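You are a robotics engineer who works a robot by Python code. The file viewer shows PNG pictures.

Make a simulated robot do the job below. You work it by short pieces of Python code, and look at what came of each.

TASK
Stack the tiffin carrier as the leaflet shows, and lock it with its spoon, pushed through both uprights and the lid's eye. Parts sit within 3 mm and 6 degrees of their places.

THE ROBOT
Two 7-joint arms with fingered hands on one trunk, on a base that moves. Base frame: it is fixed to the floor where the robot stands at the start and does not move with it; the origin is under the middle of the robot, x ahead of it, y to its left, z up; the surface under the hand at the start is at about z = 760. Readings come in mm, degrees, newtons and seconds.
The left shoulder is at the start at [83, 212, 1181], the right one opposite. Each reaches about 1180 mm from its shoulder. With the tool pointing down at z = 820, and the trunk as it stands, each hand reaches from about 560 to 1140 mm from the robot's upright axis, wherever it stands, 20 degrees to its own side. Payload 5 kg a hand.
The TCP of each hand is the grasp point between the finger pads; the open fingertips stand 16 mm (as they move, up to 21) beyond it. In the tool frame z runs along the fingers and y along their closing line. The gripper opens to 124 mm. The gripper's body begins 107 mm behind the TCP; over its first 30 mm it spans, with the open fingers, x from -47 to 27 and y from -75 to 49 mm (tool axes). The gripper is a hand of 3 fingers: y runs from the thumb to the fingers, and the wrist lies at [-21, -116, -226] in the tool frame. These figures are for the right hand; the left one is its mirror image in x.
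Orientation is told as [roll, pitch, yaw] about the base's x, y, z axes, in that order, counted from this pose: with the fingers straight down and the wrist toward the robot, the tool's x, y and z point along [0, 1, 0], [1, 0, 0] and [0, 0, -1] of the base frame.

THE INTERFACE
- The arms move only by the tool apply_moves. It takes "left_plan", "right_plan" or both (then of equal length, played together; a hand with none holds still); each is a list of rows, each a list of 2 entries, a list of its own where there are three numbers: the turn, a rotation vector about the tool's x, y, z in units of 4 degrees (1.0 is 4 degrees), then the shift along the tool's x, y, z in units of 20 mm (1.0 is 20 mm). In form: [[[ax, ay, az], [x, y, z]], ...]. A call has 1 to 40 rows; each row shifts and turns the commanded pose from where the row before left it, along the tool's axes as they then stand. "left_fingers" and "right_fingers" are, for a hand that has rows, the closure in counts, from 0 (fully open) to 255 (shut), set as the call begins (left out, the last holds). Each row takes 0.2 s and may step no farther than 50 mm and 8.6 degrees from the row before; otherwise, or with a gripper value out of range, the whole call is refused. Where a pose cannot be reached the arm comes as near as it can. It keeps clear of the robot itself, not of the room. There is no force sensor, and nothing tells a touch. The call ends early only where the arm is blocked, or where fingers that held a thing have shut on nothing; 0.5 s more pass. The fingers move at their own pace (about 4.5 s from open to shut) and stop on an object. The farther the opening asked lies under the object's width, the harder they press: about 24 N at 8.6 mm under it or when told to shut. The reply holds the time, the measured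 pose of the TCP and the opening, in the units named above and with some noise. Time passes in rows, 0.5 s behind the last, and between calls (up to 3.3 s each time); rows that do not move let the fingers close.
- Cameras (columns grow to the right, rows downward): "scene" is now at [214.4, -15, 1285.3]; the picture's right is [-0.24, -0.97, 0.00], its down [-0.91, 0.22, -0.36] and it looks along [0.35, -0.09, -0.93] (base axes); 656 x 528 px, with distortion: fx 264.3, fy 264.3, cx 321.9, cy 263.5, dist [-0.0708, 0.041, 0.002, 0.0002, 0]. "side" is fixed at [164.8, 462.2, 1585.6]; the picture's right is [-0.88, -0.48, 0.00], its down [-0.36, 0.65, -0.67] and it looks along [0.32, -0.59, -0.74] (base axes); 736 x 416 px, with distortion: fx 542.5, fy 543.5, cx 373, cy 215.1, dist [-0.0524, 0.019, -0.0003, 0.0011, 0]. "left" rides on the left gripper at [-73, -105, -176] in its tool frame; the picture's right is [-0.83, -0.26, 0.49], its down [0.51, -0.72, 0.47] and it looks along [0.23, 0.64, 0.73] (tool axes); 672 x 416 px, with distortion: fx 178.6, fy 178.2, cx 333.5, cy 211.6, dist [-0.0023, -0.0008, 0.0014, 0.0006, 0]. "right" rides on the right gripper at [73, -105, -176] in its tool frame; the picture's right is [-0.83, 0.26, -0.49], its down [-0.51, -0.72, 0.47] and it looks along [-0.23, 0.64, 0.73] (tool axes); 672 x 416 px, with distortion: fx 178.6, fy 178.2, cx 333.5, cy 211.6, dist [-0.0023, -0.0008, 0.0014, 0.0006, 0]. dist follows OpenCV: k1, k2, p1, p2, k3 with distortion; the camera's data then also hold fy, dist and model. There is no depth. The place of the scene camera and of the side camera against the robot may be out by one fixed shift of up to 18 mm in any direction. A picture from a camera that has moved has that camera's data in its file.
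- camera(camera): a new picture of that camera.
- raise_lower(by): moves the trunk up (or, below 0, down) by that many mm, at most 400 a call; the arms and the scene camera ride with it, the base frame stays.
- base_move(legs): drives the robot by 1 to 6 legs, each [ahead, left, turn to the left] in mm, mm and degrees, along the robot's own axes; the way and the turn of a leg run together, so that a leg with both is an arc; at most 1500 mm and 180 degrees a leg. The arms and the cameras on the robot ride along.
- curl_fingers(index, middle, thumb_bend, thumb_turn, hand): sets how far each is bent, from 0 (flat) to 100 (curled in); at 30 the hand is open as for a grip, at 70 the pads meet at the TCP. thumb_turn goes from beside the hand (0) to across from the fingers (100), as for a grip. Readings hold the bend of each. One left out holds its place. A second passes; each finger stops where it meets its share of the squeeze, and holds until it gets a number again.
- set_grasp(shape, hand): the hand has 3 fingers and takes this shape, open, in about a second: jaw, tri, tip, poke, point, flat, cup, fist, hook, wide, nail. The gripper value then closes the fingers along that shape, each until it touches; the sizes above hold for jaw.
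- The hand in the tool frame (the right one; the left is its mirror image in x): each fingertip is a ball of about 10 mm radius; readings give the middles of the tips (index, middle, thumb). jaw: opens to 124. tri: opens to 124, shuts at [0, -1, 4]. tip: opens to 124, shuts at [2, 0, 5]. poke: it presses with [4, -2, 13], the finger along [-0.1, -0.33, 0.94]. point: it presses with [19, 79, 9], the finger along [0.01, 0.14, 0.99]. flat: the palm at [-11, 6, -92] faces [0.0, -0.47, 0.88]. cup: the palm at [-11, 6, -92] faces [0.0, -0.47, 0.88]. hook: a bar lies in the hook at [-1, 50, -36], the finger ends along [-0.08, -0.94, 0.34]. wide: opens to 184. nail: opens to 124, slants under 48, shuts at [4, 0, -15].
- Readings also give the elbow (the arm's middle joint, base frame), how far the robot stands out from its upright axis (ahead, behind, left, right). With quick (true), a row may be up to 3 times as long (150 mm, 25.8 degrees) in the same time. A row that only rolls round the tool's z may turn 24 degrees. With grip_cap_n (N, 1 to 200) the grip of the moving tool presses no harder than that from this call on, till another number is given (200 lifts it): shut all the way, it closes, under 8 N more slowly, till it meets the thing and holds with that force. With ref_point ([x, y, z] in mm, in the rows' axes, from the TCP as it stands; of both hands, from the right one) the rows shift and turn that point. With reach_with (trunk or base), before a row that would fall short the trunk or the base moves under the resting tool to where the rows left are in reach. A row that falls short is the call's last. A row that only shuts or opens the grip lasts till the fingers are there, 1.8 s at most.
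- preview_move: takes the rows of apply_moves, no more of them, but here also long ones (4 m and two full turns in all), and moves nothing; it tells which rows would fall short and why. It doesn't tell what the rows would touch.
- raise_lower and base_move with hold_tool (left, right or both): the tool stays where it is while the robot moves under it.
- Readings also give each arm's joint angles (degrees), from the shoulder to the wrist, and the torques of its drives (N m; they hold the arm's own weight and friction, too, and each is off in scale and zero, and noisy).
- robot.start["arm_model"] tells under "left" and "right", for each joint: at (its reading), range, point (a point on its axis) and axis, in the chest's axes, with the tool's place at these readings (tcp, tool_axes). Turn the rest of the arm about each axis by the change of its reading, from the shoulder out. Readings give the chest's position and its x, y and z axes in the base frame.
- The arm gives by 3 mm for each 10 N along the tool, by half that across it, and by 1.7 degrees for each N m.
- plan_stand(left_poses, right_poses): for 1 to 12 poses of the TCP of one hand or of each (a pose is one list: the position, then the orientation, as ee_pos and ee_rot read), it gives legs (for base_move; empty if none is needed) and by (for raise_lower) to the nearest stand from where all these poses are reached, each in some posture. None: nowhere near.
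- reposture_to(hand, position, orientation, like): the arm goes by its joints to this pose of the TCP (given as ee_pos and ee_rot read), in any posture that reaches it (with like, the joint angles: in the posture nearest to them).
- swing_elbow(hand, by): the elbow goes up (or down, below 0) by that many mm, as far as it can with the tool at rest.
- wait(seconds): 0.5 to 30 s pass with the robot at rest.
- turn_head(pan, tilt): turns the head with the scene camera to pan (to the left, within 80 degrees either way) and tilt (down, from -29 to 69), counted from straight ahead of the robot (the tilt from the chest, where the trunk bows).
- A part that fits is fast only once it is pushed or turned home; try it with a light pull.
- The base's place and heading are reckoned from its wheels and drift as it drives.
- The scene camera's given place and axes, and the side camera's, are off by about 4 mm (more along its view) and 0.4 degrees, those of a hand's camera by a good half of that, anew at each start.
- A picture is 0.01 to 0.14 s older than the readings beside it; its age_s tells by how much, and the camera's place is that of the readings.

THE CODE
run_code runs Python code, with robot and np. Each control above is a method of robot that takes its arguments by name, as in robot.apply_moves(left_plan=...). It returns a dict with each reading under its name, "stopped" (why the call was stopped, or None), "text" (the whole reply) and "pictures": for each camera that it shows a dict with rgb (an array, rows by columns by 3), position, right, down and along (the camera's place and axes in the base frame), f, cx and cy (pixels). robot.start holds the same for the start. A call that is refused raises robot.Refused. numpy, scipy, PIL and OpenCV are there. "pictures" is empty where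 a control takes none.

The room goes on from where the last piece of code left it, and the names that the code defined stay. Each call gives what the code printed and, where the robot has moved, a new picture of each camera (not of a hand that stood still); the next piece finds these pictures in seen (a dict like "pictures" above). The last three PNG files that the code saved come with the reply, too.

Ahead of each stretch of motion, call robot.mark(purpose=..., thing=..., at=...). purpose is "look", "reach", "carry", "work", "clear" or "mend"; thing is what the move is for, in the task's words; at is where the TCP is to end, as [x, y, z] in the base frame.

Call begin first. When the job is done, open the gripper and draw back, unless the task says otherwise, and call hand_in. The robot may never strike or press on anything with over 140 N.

Request:
begin()

```text
The code runs in /workdir/runs/start0.
clock: 0.0
left_ee_pos: [783.9, 220.3, 1054.4]
left_ee_rot: [0.0, -0.1, -0.1]
left_gripper_width: 123.4
left_shape: jaw
left_bend: [30.0, 30.0, 30.0, 97.0]
left_fingertips: [[-9.5, 69.8, 4.2], [15.7, 70.8, 5.1], [0.4, -71.5, 1.5]]
left_joint angles: [81.1, 20.8, -13.4, 109.0, 25.4, -115.1, 20.7]
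left_joint torques: [45.38, 7.21, 8.08, 8.7, -0.23, 2.1, 0.49]
left_elbow: [450.5, 373.3, 914.0]
right_ee_pos: [538.2, -268.3, 1018.7]
right_ee_rot: [0.1, 0.2, 0.0]
right_gripper_width: 123.8
right_shape: jaw
right_bend: [30.0, 30.0, 30.0, 97.0]
right_fingertips: [[8.6, 71.1, 3.6], [-15.6, 71.5, 5.1], [-0.3, -71.5, 1.3]]
right_joint angles: [64.2, 52.0, -9.9, 143.8, 55.4, -112.1, 49.0]
right_joint torques: [23.34, 18.87, 13.0, 0.92, -0.79, 0.91, -0.08]
right_elbow: [274.9, -586.5, 951.6]
trunk travel left (down, up): [-375.0, 189.0]
robot x, y, heading: [0.0, 0.5, 0.2]
stands out: [879.0, 278.0, 456.0, 679.0]
chest position: [65.2, 0.3, 1191.3]
chest axes: [[0.8551, 0.0, -0.5185], [0.0, 1.0, 0.0], [0.5185, 0.0, 0.8551]]
head pan, tilt: [-13.8, 68.8]
at 0 s; pictures: scene, right, left, side
```

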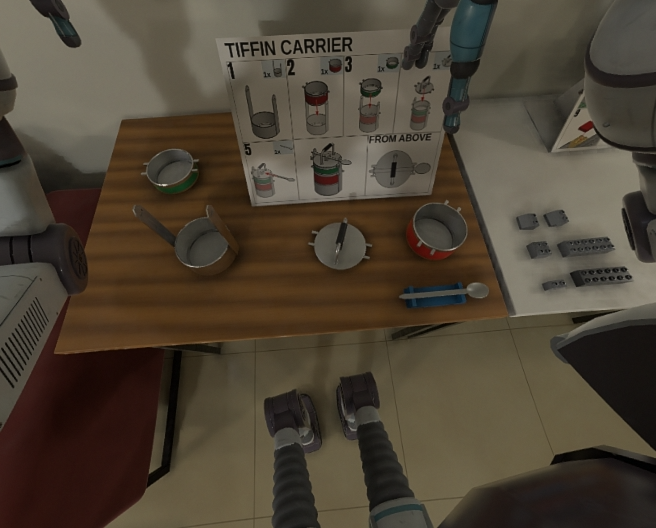

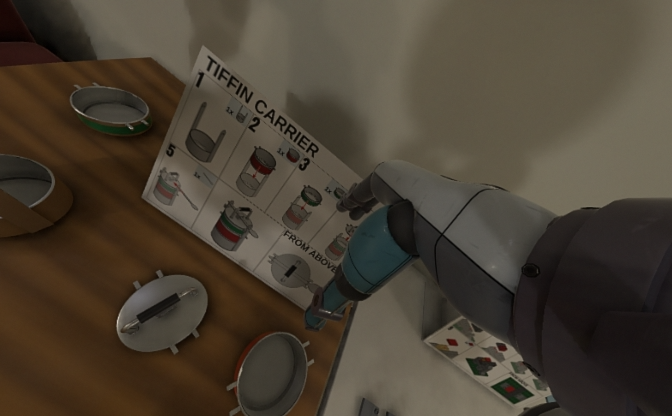

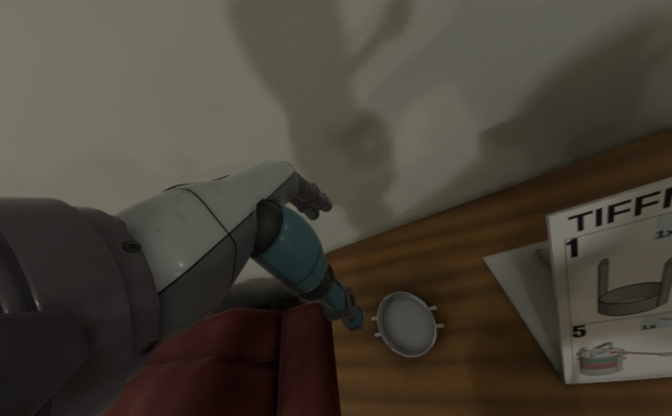

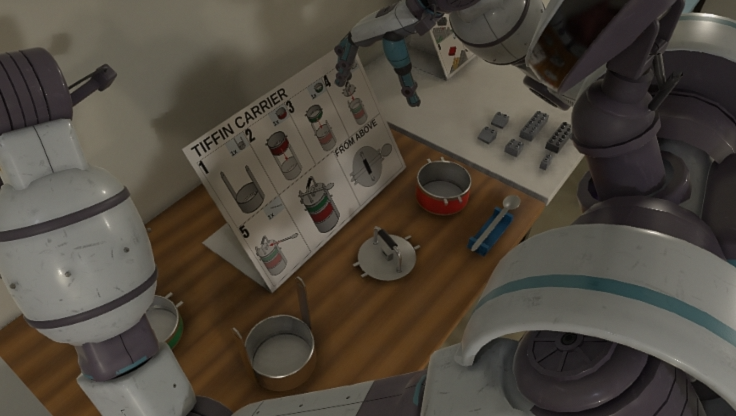

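```python
import numpy as np, cv2
from PIL import Image
S=robot.start
print(S.keys())
for k,v in S['pictures'].items():
    print(k,{a:(b if a!='rgb' else b.shape) for a,b in v.items()})
print(S['arm_model'])
def crop(p,x0,y0,x1,y1,s,name):
    im=p['rgb'] if isinstance(p,dict) else p
    c=cv2.resize(np.ascontiguousarray(im[y0:y1,x0:x1]),None,fx=s,fy=s,interpolation=cv2.INTER_CUBIC)
    Image.fromarray(c).save(name)
P=S['pictures']
crop(P['scene'],205,15,465,215,5,'a.png')
crop(P['side'],170,40,420,300,4,'b.png')
crop(P['right'],130,35,380,320,4,'c.png')
```

```text
dict_keys(['stopped', 'text', 'clock', 'left_ee_pos', 'left_ee_rot', 'left_gripper_width', 'left_shape', 'left_bend', 'left_fingertips', 'left_joint angles', 'left_joint torques', 'left_elbow', 'right_ee_pos', 'right_ee_rot', 'right_gripper_width', 'right_shape', 'right_bend', 'right_fingertips', 'right_joint angles', 'right_joint torques', 'right_elbow', 'trunk travel left (down, up)', 'robot x, y, heading', 'stands out', 'chest position', 'chest axes', 'head pan, tilt', 'pictures', 'arm_model'])
scene {'position': array([ 214.4,  -15. , 1285.3]), 'right': array([-0.2383, -0.9712,  0.    ]), 'down': array([-0.9052,  0.2221, -0.3623]), 'along': array([ 0.3519, -0.0864, -0.932 ]), 'f': 264.3, 'cx': 321.9, 'cy': 263.5, 'fy': 264.3, 'dist': array([-0.0708,  0.041 ,  0.002 ,  0.0002,  0.    ]), 'model': 'radial', 'age_s': 0.09, 'rgb': (528, 656, 3)}
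right {'position': array([ 435.9, -195.8, 1193.5]), 'right': array([ 0.2637, -0.8298,  0.4917]), 'down': array([-0.7226, -0.5077, -0.4691]), 'along': array([ 0.6389, -0.2317, -0.7336]), 'f': 178.6, 'cx': 333.5, 'cy': 211.6, 'fy': 178.2, 'dist': array([-0.0023, -0.0008,  0.0014,  0.0006,  0.    ]), 'model': 'radial', 'age_s': 0.097, 'rgb': (416, 672, 3)}
left {'position': array([ 679. ,  147.1, 1229.4]), 'right': array([-0.2613, -0.8304, -0.492 ]), 'down': array([-0.7219,  0.5065, -0.4715]), 'along': array([ 0.6408,  0.232 , -0.7318]), 'f': 178.6, 'cx': 333.5, 'cy': 211.6, 'fy': 178.2, 'dist': array([-0.0023, -0.0008,  0.0014,  0.0006,  0.    ]), 'model': 'radial', 'age_s': 0.093, 'rgb': (416, 672, 3)}
side {'position': array([ 164.8,  462.2, 1585.6]), 'right': array([-0.8768, -0.4809,  0.    ]), 'down': array([-0.3575,  0.6519, -0.6688]), 'along': array([ 0.3216, -0.5864, -0.7435]), 'f': 542.5, 'cx': 373.0, 'cy': 215.1, 'fy': 543.5, 'dist': array([-0.0524,  0.019 , -0.0003,  0.0011,  0.    ]), 'model': 'radial', 'age_s': 0.072, 'rgb': (416, 736, 3)}
{'left': {'at': [81.06, 20.8, -13.4, 108.98, 25.4, -115.14, 20.72], 'range': [[-66.0, 170.0], [-23.0, 147.0], [-147.0, 147.0], [2.0, 144.0], [-164.0, 164.0], [-115.0, 115.0], [-172.0, 172.0]], 'point': [[20.0, 127.9, 0.0], [20.0, 211.7, 0.0], [152.5, 262.7, -20.9], [470.1, 373.8, -35.5], [492.8, 338.1, 104.1], [468.7, 241.9, 387.5], [519.7, 241.9, 367.1]], 'axis': [[0.0, -1.0, 0.0], [0.1554, 0.0, 0.9878], [-0.9235, -0.3551, 0.1453], [0.3053, -0.9094, -0.2826], [0.0804, 0.3203, -0.9439], [-0.1312, -0.9353, -0.3286], [-0.9287, 0.0, 0.3709]], 'slides': [False, False, False, False, False, False, False], 'tcp': [684.6, 220.6, 254.7], 'tool_axes': [[-0.0001, 1.0, 0.0], [0.8551, 0.0, 0.5185], [0.5185, 0.0, -0.8551]]}, 'right': {'at':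 [64.2, 51.95, -9.93, 143.81, 55.43, -112.14, 48.97], 'range': [[-66.0, 170.0], [-23.0, 147.0], [-147.0, 147.0], [2.0, 144.0], [-164.0, 164.0], [-115.0, 115.0], [-172.0, 172.0]], 'point': [[20.0, -128.0, 0.0], [20.0, -211.7, 0.0], [99.6, -324.8, -38.5], [305.2, -584.7, -98.6], [315.6, -499.6, 19.4], [278.8, -289.9, 231.1], [329.8, -289.9, 210.6]], 'axis': [[0.0, -1.0, 0.0], [-0.4352, 0.0, -0.9004], [0.5549, -0.7875, -0.2682], [-0.6234, -0.6071, 0.4928], [-0.1226, 0.6983, 0.7052], [0.2821, -0.6567, 0.6994], [0.9276, 0.0005, -0.3737]], 'slides': [False, False, False, False, False, False, False], 'tcp': [494.3, -268.4, 97.7], 'tool_axes': [[-0.0004, 1.0, 0.0005], [0.8567, 0.0001, 0.5159], [0.5159, 0.0006, -0.8567]]}}
at 0 s; pictures: a.png, b.png, c.png
```

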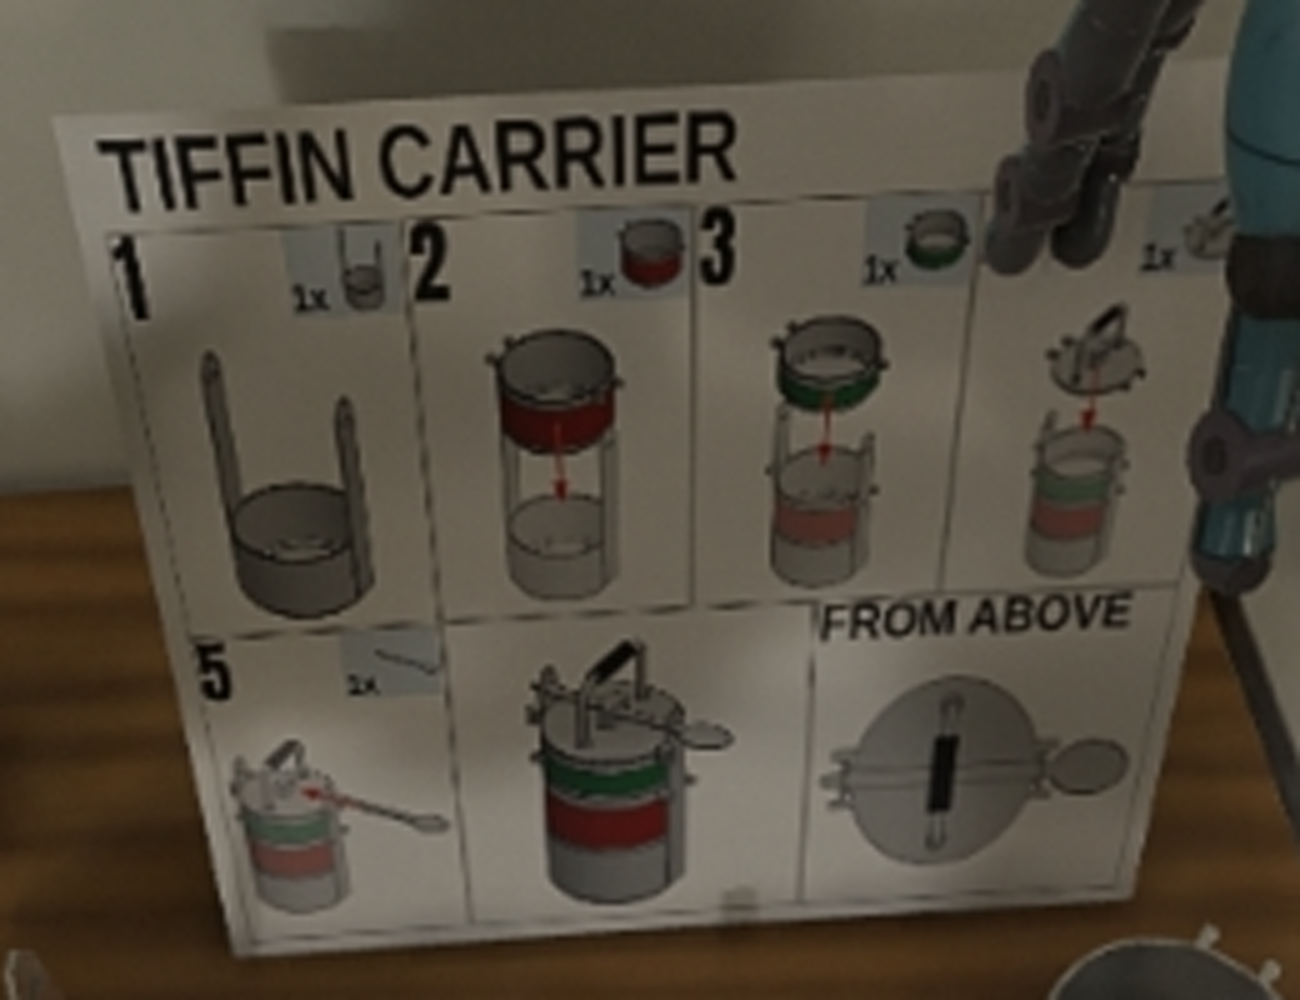

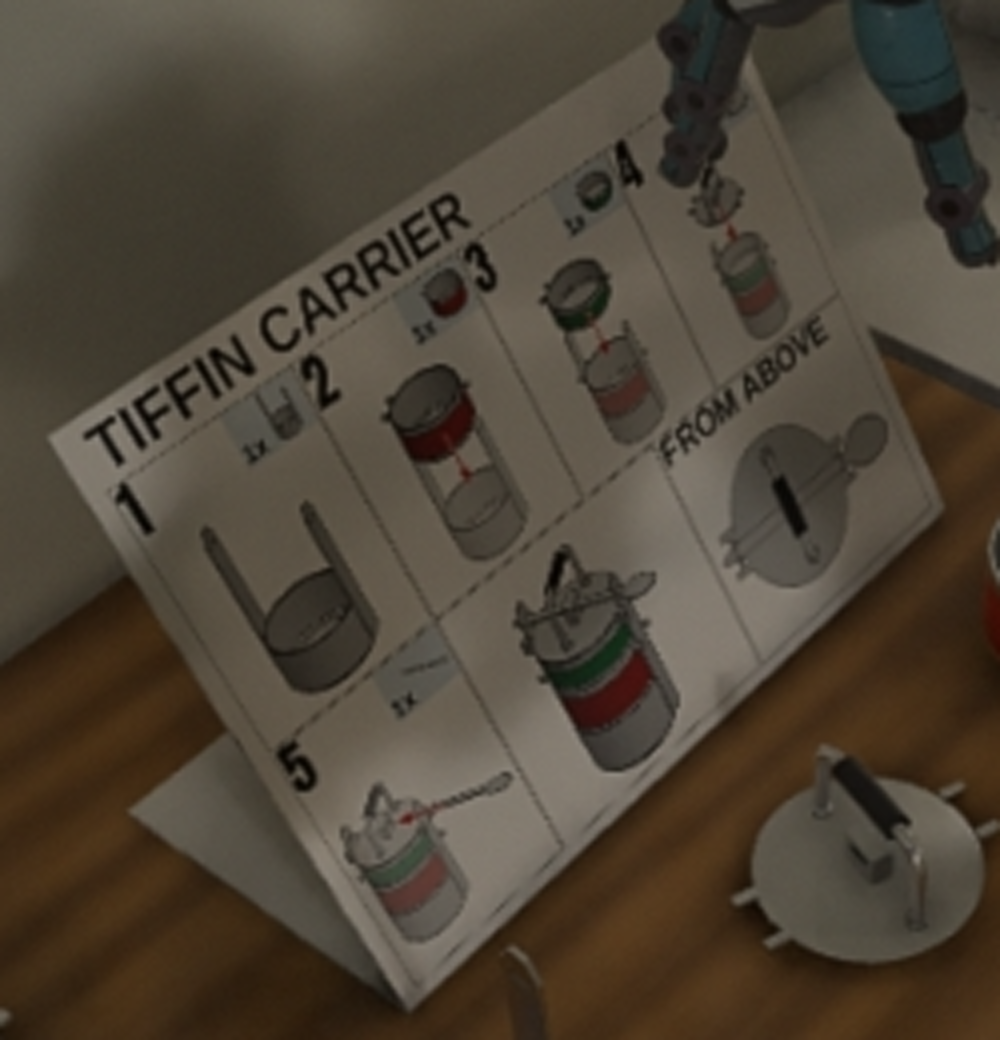

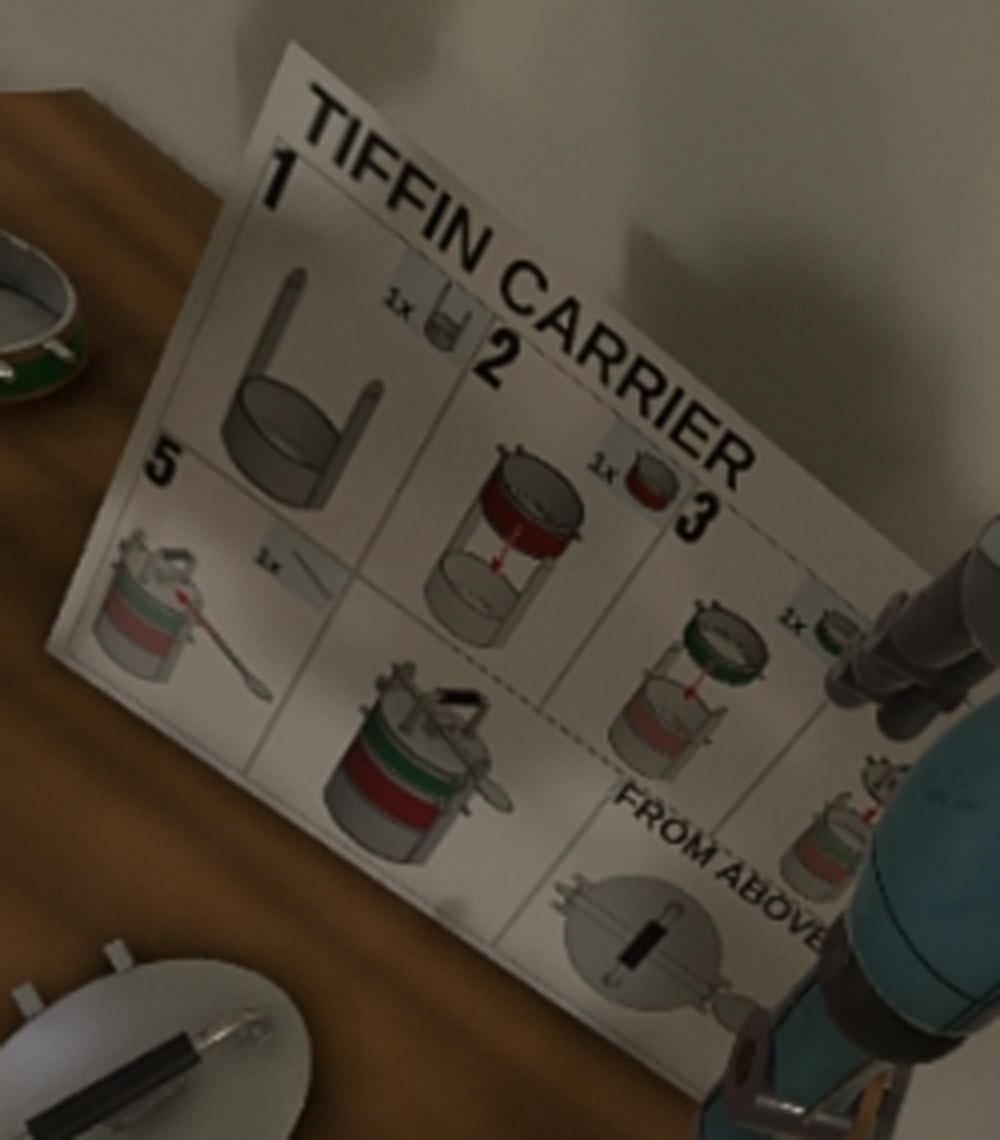

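```python
def cam(name,n=1):
    acc=None
    for i in range(n):
        r=robot.camera(camera=name)
        p=r['pictures'][name]
        a=p['rgb'].astype(float)
        acc=a if acc is None else acc+a
    p=dict(p); p['rgb']=np.clip(acc/n+0.5,0,255).astype(np.uint8); p['f32']=acc/n
    return p
P0={k:cam(k,8) for k in ['scene','side','left','right']}
def crop(p,x0,y0,x1,y1,s,name=None,gain=1.6,grid=10):
    im=p['f32'] if 'f32' in p else p['rgb'].astype(float)
    c=cv2.resize(np.ascontiguousarray(im[y0:y1,x0:x1]).astype(np.float32),None,fx=s,fy=s,interpolation=cv2.INTER_CUBIC)
    c=np.clip(255*(np.clip(c*gain,0,None)/255)**0.9,0,255).astype(np.uint8).copy()
    if grid:
        for x in range((x0//grid+1)*grid,x1,grid):
            X=int((x-x0+0.5)*s); cv2.line(c,(X,0),(X,7),(255,255,0),1); cv2.putText(c,str(x),(X-12,20),0,0.4,(255,255,0),1)
        for y in range((y0//grid+1)*grid,y1,grid):
            Y=int((y-y0+0.5)*s); cv2.line(c,(0,Y),(7,Y),(255,255,0),1); cv2.putText(c,str(y),(9,Y+4),0,0.4,(255,255,0),1)
    if name: Image.fromarray(c).save(name)
    return c
crop(P0['scene'],120,135,260,290,7,'a.png')
crop(P0['scene'],295,185,505,320,6,'b.png')
crop(P0['side'],220,265,340,400,8,'c.png')
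print({k:P0[k]['position'] for k in P0})
print(robot.camera(camera='scene')['text'])
```

```text
{'scene': array([ 214.4,  -15. , 1285.3]), 'side': array([ 164.8,  462.2, 1585.6]), 'left': array([ 679. ,  147.1, 1229.4]), 'right': array([ 435.9, -195.8, 1193.5])}
taken
at 0 s; pictures: a.png, b.png, c.png
```

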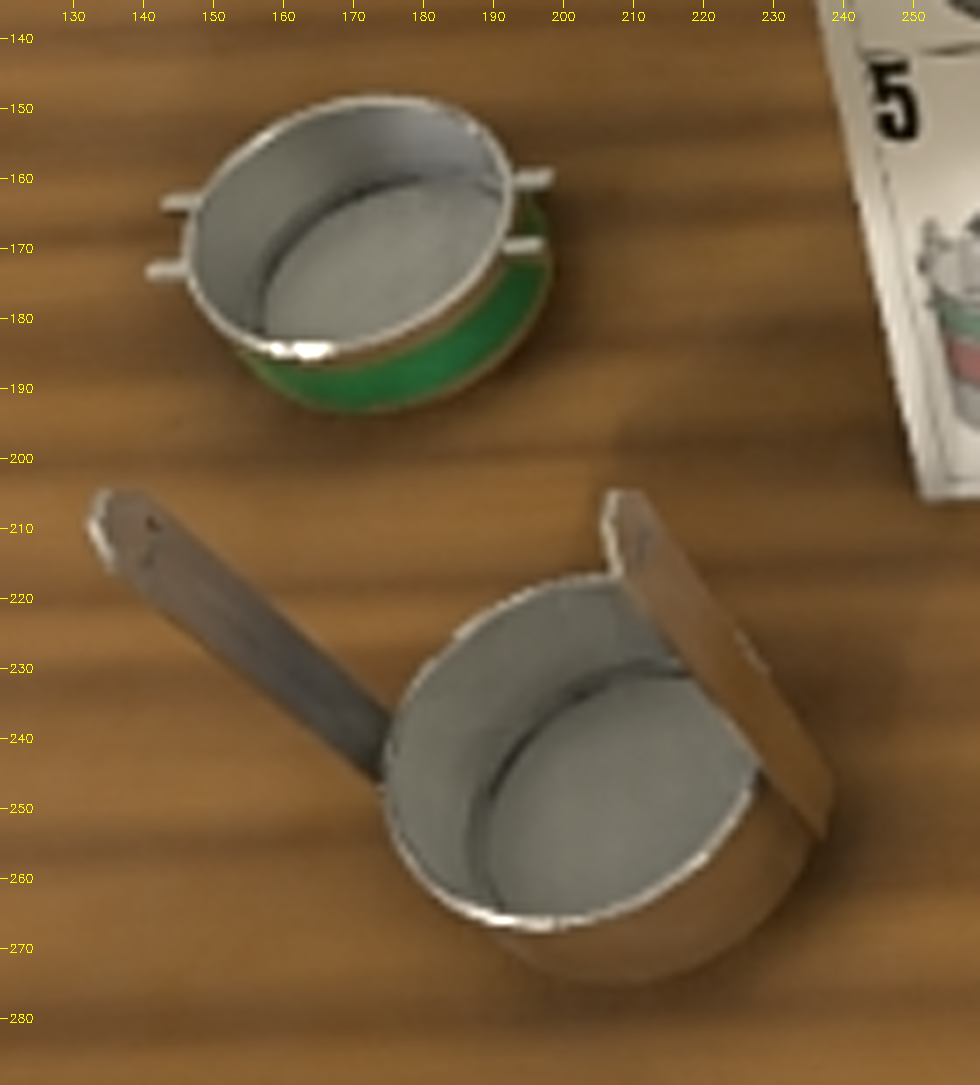

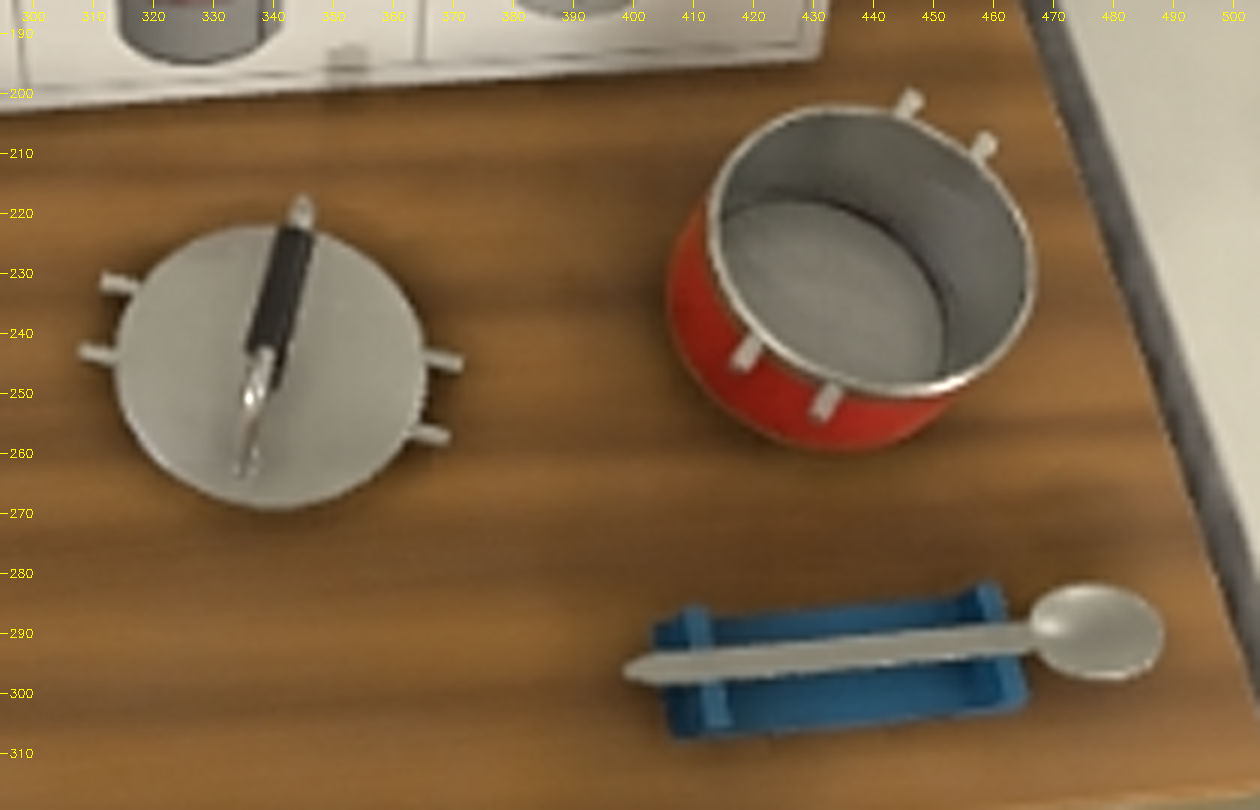

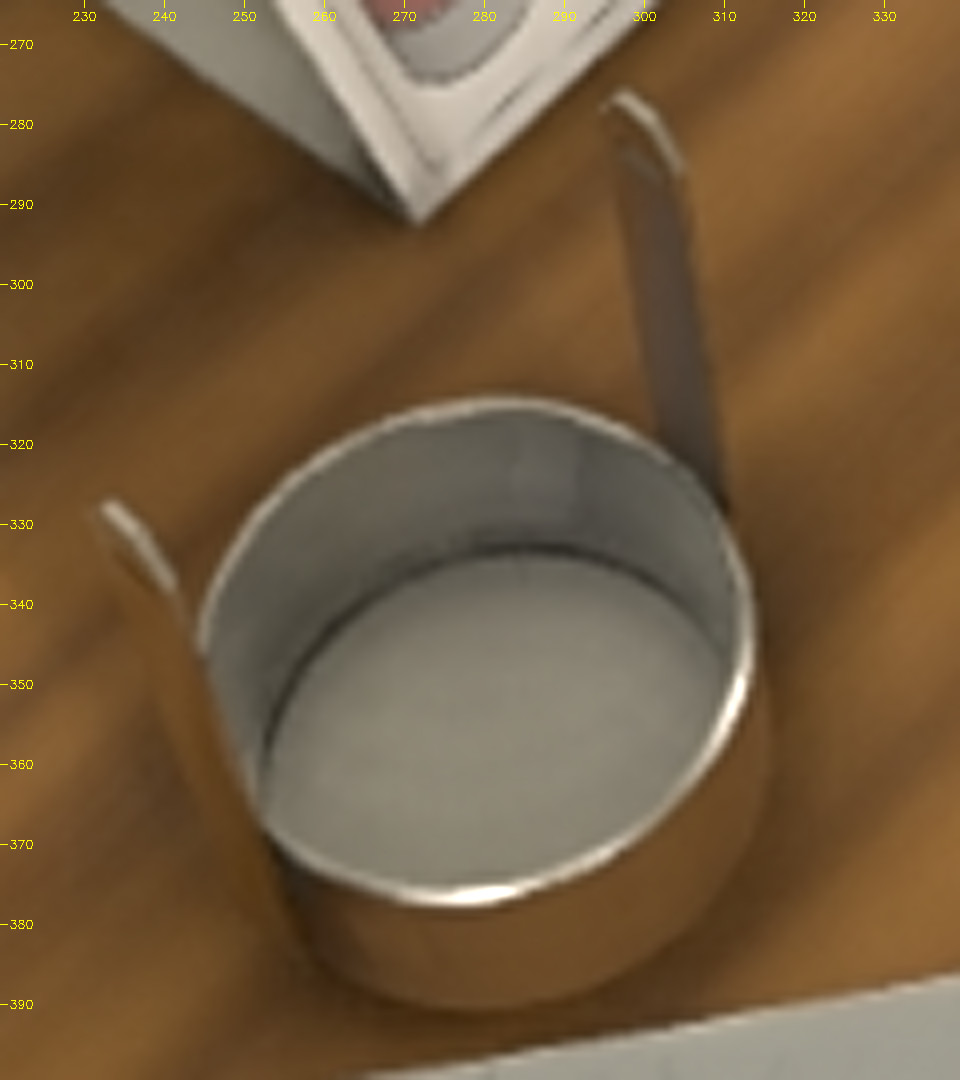

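```python
crop(P0['side'],340,145,540,295,6,'a.png')
crop(P0['right'],100,255,330,416,5,'b.png')
c1=crop(P0['right'],0,70,170,250,5)
c2=crop(P0['left'],355,275,455,375,9)
Image.fromarray(np.hstack([c1,c2])).save('c.png')
```

```text
at 0 s; pictures: a.png, b.png, c.png
```

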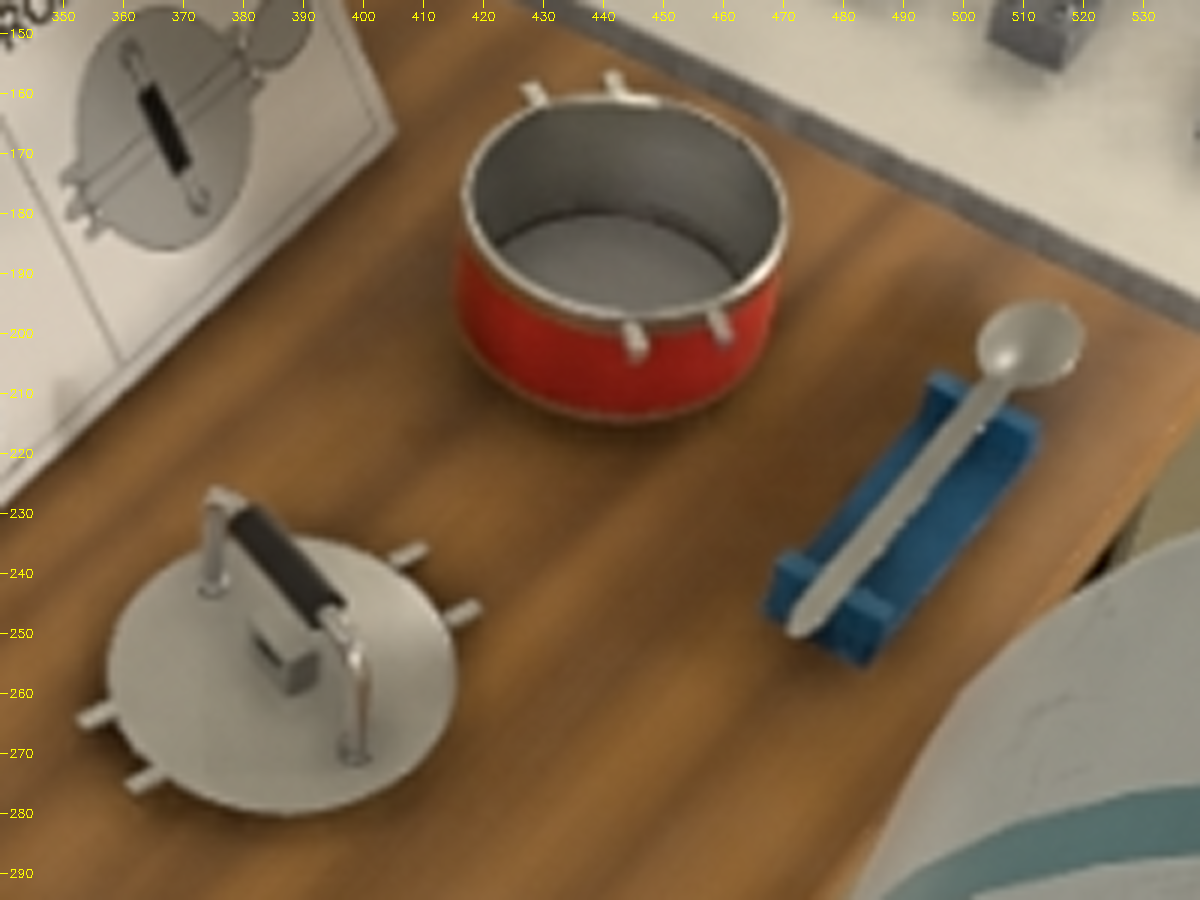

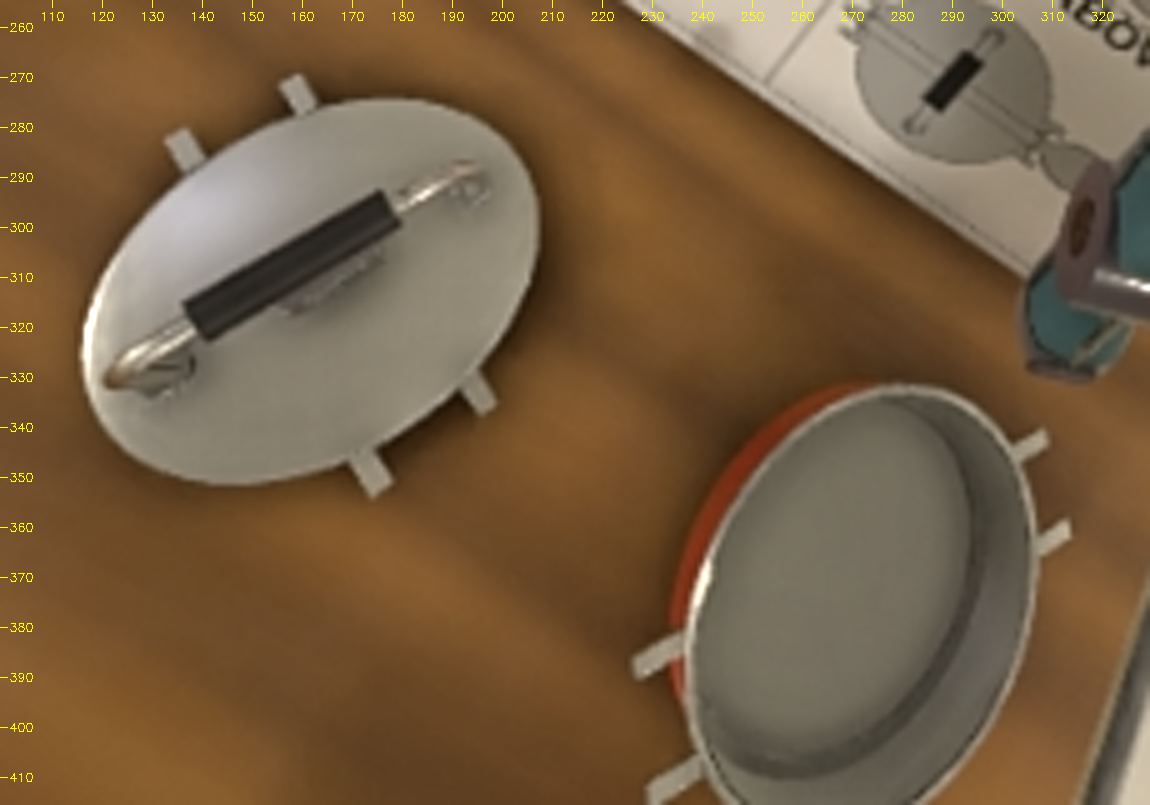

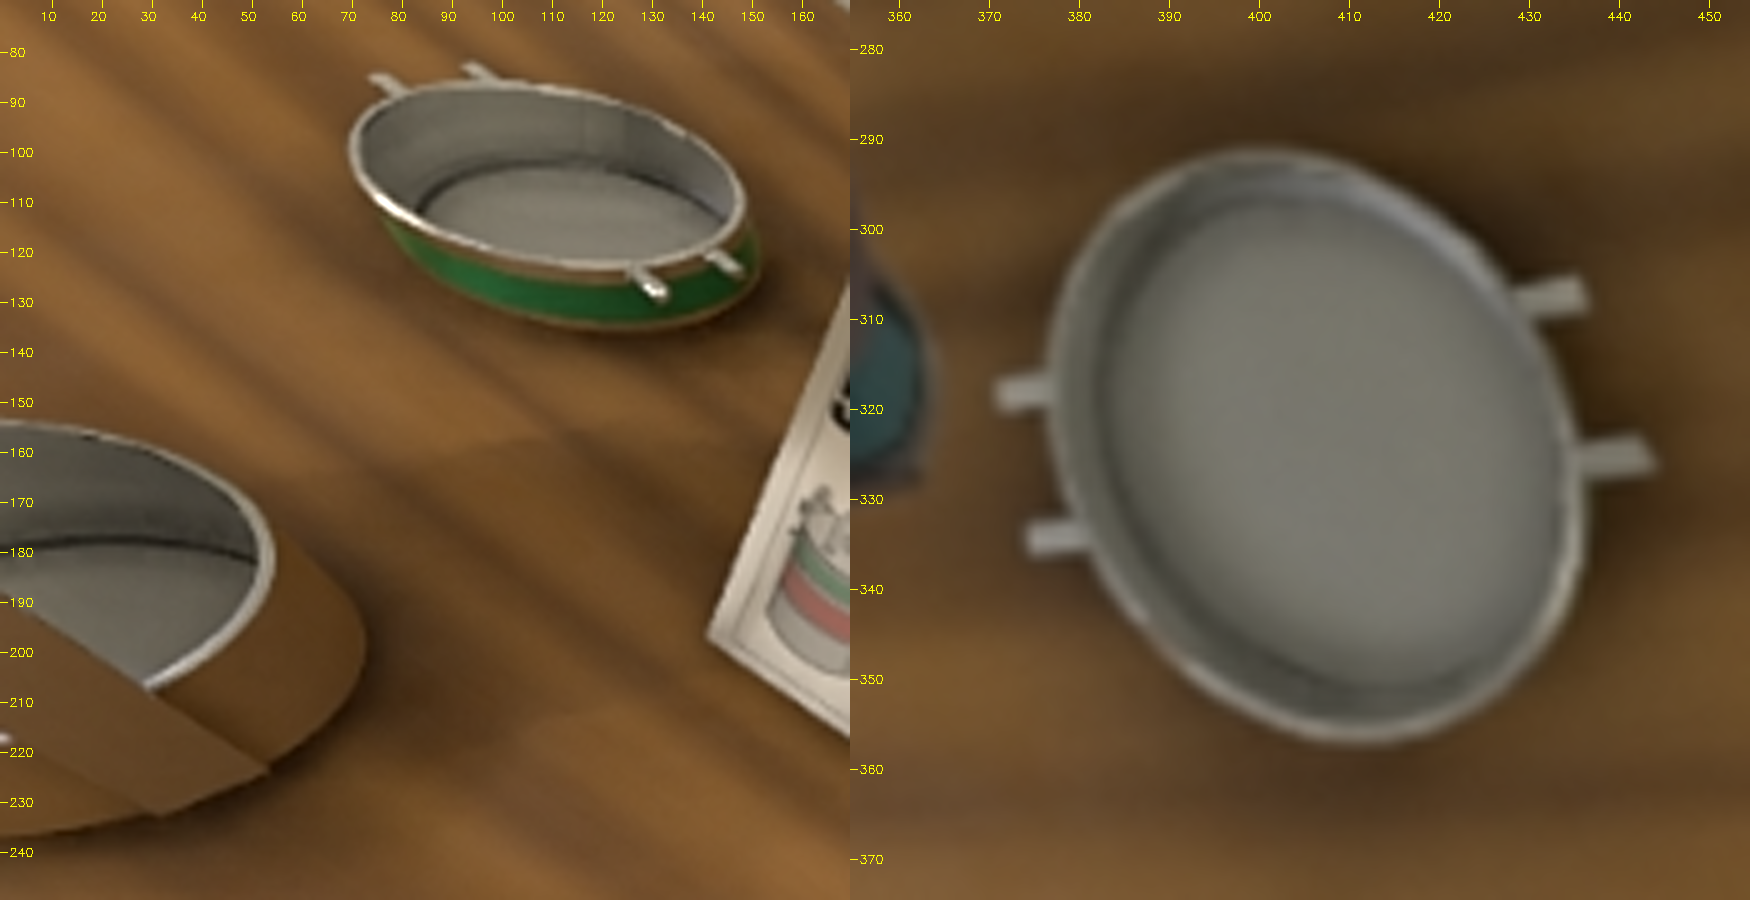

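```python
from scipy.optimize import least_squares
from scipy.spatial.transform import Rotation as Rot
def camR(p):
    M=np.array([p['right'],p['down'],p['along']]).T
    U,_,Vt=np.linalg.svd(M); return U@Vt
def K(p): return np.array([[p['f'],0,p['cx']],[0,p.get('fy',p['f']),p['cy']],[0,0,1.]])
def adj(p,d):
    # d: 3 shift (camera axes, mm), 3 rot (camera axes, deg)
    q=dict(p); R=camR(p); q['position']=np.array(p['position'])+R@np.array(d[:3]); R2=R@Rot.from_rotvec(np.radians(d[3:6])).as_matrix()
    q['right'],q['down'],q['along']=R2[:,0],R2[:,1],R2[:,2]; return q
def proj(p,X):
    X=np.atleast_2d(np.array(X,float)); c=(X-p['position'])@camR(p)
    x=c[:,0]/c[:,2]; y=c[:,1]/c[:,2]; k1,k2,p1,p2,k3=p['dist']; r2=x*x+y*y
    f=1+k1*r2+k2*r2**2+k3*r2**3
    xd=x*f+2*p1*x*y+p2*(r2+2*x*x); yd=y*f+p1*(r2+2*y*y)+2*p2*x*y
    return np.stack([p['f']*xd+p['cx'],p['fy']*yd+p['cy']],1)
def ray(p,uv):
    uv=np.atleast_2d(np.array(uv,float))
    n=cv2.undistortPointsIter(uv.reshape(-1,1,2),K(p),np.array(p['dist'],float),None,None,(3,100,1e-10)).reshape(-1,2)
    d=np.c_[n,np.ones(len(n))]@camR(p).T
    return d/np.linalg.norm(d,axis=1)[:,None]
def onz(p,uv,z):
    d=ray(p,uv); return p['position']+d*((z-p['position'][2])/d[:,2])[:,None]
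def tri(obs):
    A=np.zeros((3,3));b=np.zeros(3)
    for p,uv in obs:
        d=ray(p,uv)[0];M=np.eye(3)-np.outer(d,d);A+=M;b+=M@p['position']
    X=np.linalg.solve(A,b)
    return X,[np.round(proj(p,X)[0]-uv,1) for p,uv in obs]
def C(x0,y0,s): return lambda X,Y:np.array([X/s+x0-0.5,Y/s+y0-0.5])
sa=C(120,135,7);sb=C(295,185,6);da=C(340,145,6);db=C(220,265,8);ra=C(100,255,5);rb=C(0,70,5);la=C(355,275,9)
OBS={
'gLf':{'scene':sa(163,203),'right':rb(469,66),'left':la(145,396)},
'gLn':{'scene':sa(147,271),'right':rb(375,77),'left':la(176,541)},
'gRf':{'scene':sa(553,177),'right':rb(737,270),'left':la(734,294)},
'gRn':{'scene':sa(543,245),'right':rb(660,293),'left':la(801,453)},
'lLf':{'scene':sb(102,281),'side':da(80,720),'right':ra(291,78)},
'lLn':{'scene':sb(80,351),'side':da(128,787),'right':ra(177,133)},
'lRf':{'scene':sb(462,364),'side':da(425,549),'right':ra(486,410)},
'lRn':{'scene':sb(449,437),'side':da(478,607),'right':ra(383,491)},
'rFl':{'scene':sb(914,92),'side':da(531,85),'right':ra(1046,438)},
'rFr':{'scene':sb(989,135),'side':da(612,73),'right':ra(1069,528)},
'rNl':{'scene':sb(740,370),'side':da(637,352),'right':ra(635,668)},
'rNr':{'scene':sb(819,419),'side':da(724,338),'right':ra(649,795)},
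'stip':{'scene':sb(623,670),'side':da(792,636)},
'lfL':{'scene':sa(924,499),'side':db(418,222),'right':rb(708,636),'left':np.array([566.,383.5])},
'lfR':{'scene':sb(820,58),'side':da(397,132)},
'lfT':{'scene':C(205,15,5)(53,117),'side':C(170,40,4)(48,437),'right':C(130,35,4)(292,40),'left':np.array([546.5,214.5])},
'uL':{'scene':sa(95,520),'side':db(128,520)},
'uR':{'scene':sa(607,522),'side':db(645,112)},
}
for k,o in OBS.items():
    X,e=tri([(P0[c],uv) for c,uv in o.items()]); print(k,X.round(1),e)
cams=['scene','side','left','right']
def res(x):
    cs={c:adj(P0[c],x[6*i:6*i+6]) for i,c in enumerate(cams)}
    r=[]
    for j,(k,o) in enumerate(OBS.items()):
        X=x[24+3*j:27+3*j]
        for c,uv in o.items(): r+=list((proj(cs[c],X)[0]-uv)/0.4)
    for i,c in enumerate(cams):
        s=(9,0.3) if i<2 else (1.8,0.2)
        r+=list(x[6*i:6*i+3]/s[0])+list(x[6*i+3:6*i+6]/s[1])
    return np.array(r)
x0=np.r_[np.zeros(24),np.concatenate([tri([(P0[c],uv) for c,uv in o.items()])[0] for o in OBS.values()])]
s=least_squares(res,x0);print(s.cost)
D={c:s.x[6*i:6*i+6] for i,c in enumerate(cams)}
for c in cams: print(c,D[c].round(2),(camR(P0[c])@D[c][:3]).round(1))
PT={k:s.x[24+3*j:27+3*j] for j,k in enumerate(OBS)}
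for k in PT: print(k,PT[k].round(1))
```

```text
gLf [740.5 286.8 801.3] [array([3.3, 2.1]), array([-3.2, -3.7]), array([-0.6, -1.1])]
gLn [711.7 291.4 801.6] [array([3.3, 2.1]), array([-3.2, -3.9]), array([-0.6, -1. ])]
gRf [716.4 156.1 803.2] [array([2.6, 1.7]), array([-2.5, -2.9]), array([-0.7, -1.2])]
gRn [687.9 160.9 802.7] [array([2.8, 1.8]), array([-2.4, -3.2]), array([-0.8, -1.1])]
lLf [488.  -59.9 764.2] [array([0.7, 1.2]), array([3. , 0.3]), array([ 1.7, -5.1])]
lLn [462.2 -45.6 763.6] [array([0.6, 1.2]), array([3.3, 0.2]), array([ 2.1, -5.7])]
lRf [ 423.4 -177.1  765.5] [array([-0. ,  1.4]), array([ 3.7, -0.9]), array([ 1.5, -6.6])]
lRn [ 397.7 -164.   765.1] [array([-0. ,  1.3]), array([ 3.8, -1. ]), array([ 1.8, -7.2])]
rFl [ 468.9 -352.8  813.1] [array([-0.7,  1.4]), array([ 4.1, -1.8]), array([-0.7, -6.2])]
rFr [ 445.9 -370.5  815.1] [array([-0.8,  1.1]), array([ 4. , -1.9]), array([-1., -6.])]
rNl [ 383.4 -251.9  811.2] [array([-0.6,  0.4]), array([ 4.6, -1.2]), array([ 0.7, -8.1])]
rNr [ 360.8 -270.3  812.6] [array([-0.8,  0.1]), array([ 4.4, -1.3]), array([ 0.4, -8.1])]
stip [ 307.8 -197.9  762.2] [array([-0.3, -1.1]), array([1. , 0.6])]
lfL [584.5  59.6 766. ] [array([1.1, 1.6]), array([ 5.1, -2.2]), array([-2.1, -3.3]), array([-8.7, -5.1])]
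lfR [ 543.1 -384.1  727.5] [array([-0.1,  0.3]), array([-0.2, -0.3])]
lfT [ 734.2   35.8 1026. ] [array([1.6, 4.2]), array([ 5. , -1.8]), array([-2.3, -5.5]), array([-12.6,  -2.9])]
uL [510.  222.9 935.1] [array([0., 0.]), array([-0., -0.])]
uR [481.1 108.2 932.7] [array([0. , 0.1]), array([-0. , -0.1])]
11.952833092645612
scene [ 6.07  4.4   4.24 -0.16  0.08 -0.08] [-3.9 -5.3 -5.5]
side [9.98 0.33 0.79 0.26 0.34 0.02] [-8.6 -5.  -0.8]
left [ 0.26 -0.46  0.73  0.11 -0.09  0.02] [ 0.7 -0.3 -0.4]
right [-0.29 -0.51 -0.82  0.07 -0.17  0.01] [-0.2  0.7  0.7]
gLf [740.9 287.9 795.7]
gLn [711.8 292.7 796.2]
gRf [716.4 156.1 797.8]
gRn [687.7 161.  797.4]
lLf [478.4 -64.2 772.8]
lLn [453.2 -50.1 771.7]
lRf [ 415.  -179.3  772.8]
lRn [ 389.7 -166.4  772. ]
rFl [ 460.3 -353.6  818.1]
rFr [ 438.2 -372.4  818.1]
rNl [ 375.9 -254.   815.6]
rNr [ 353.8 -272.7  815.7]
stip [ 294.9 -194.2  783.1]
lfL [579.6  55.  765.4]
lfR [ 514.6 -363.1  762.9]
lfT [ 729.1   30.9 1024.7]
uL [499.  212.7 935.4]
uR [468.7  99.3 935.9]
at 0 s; pictures: none, as the robot has not moved
```

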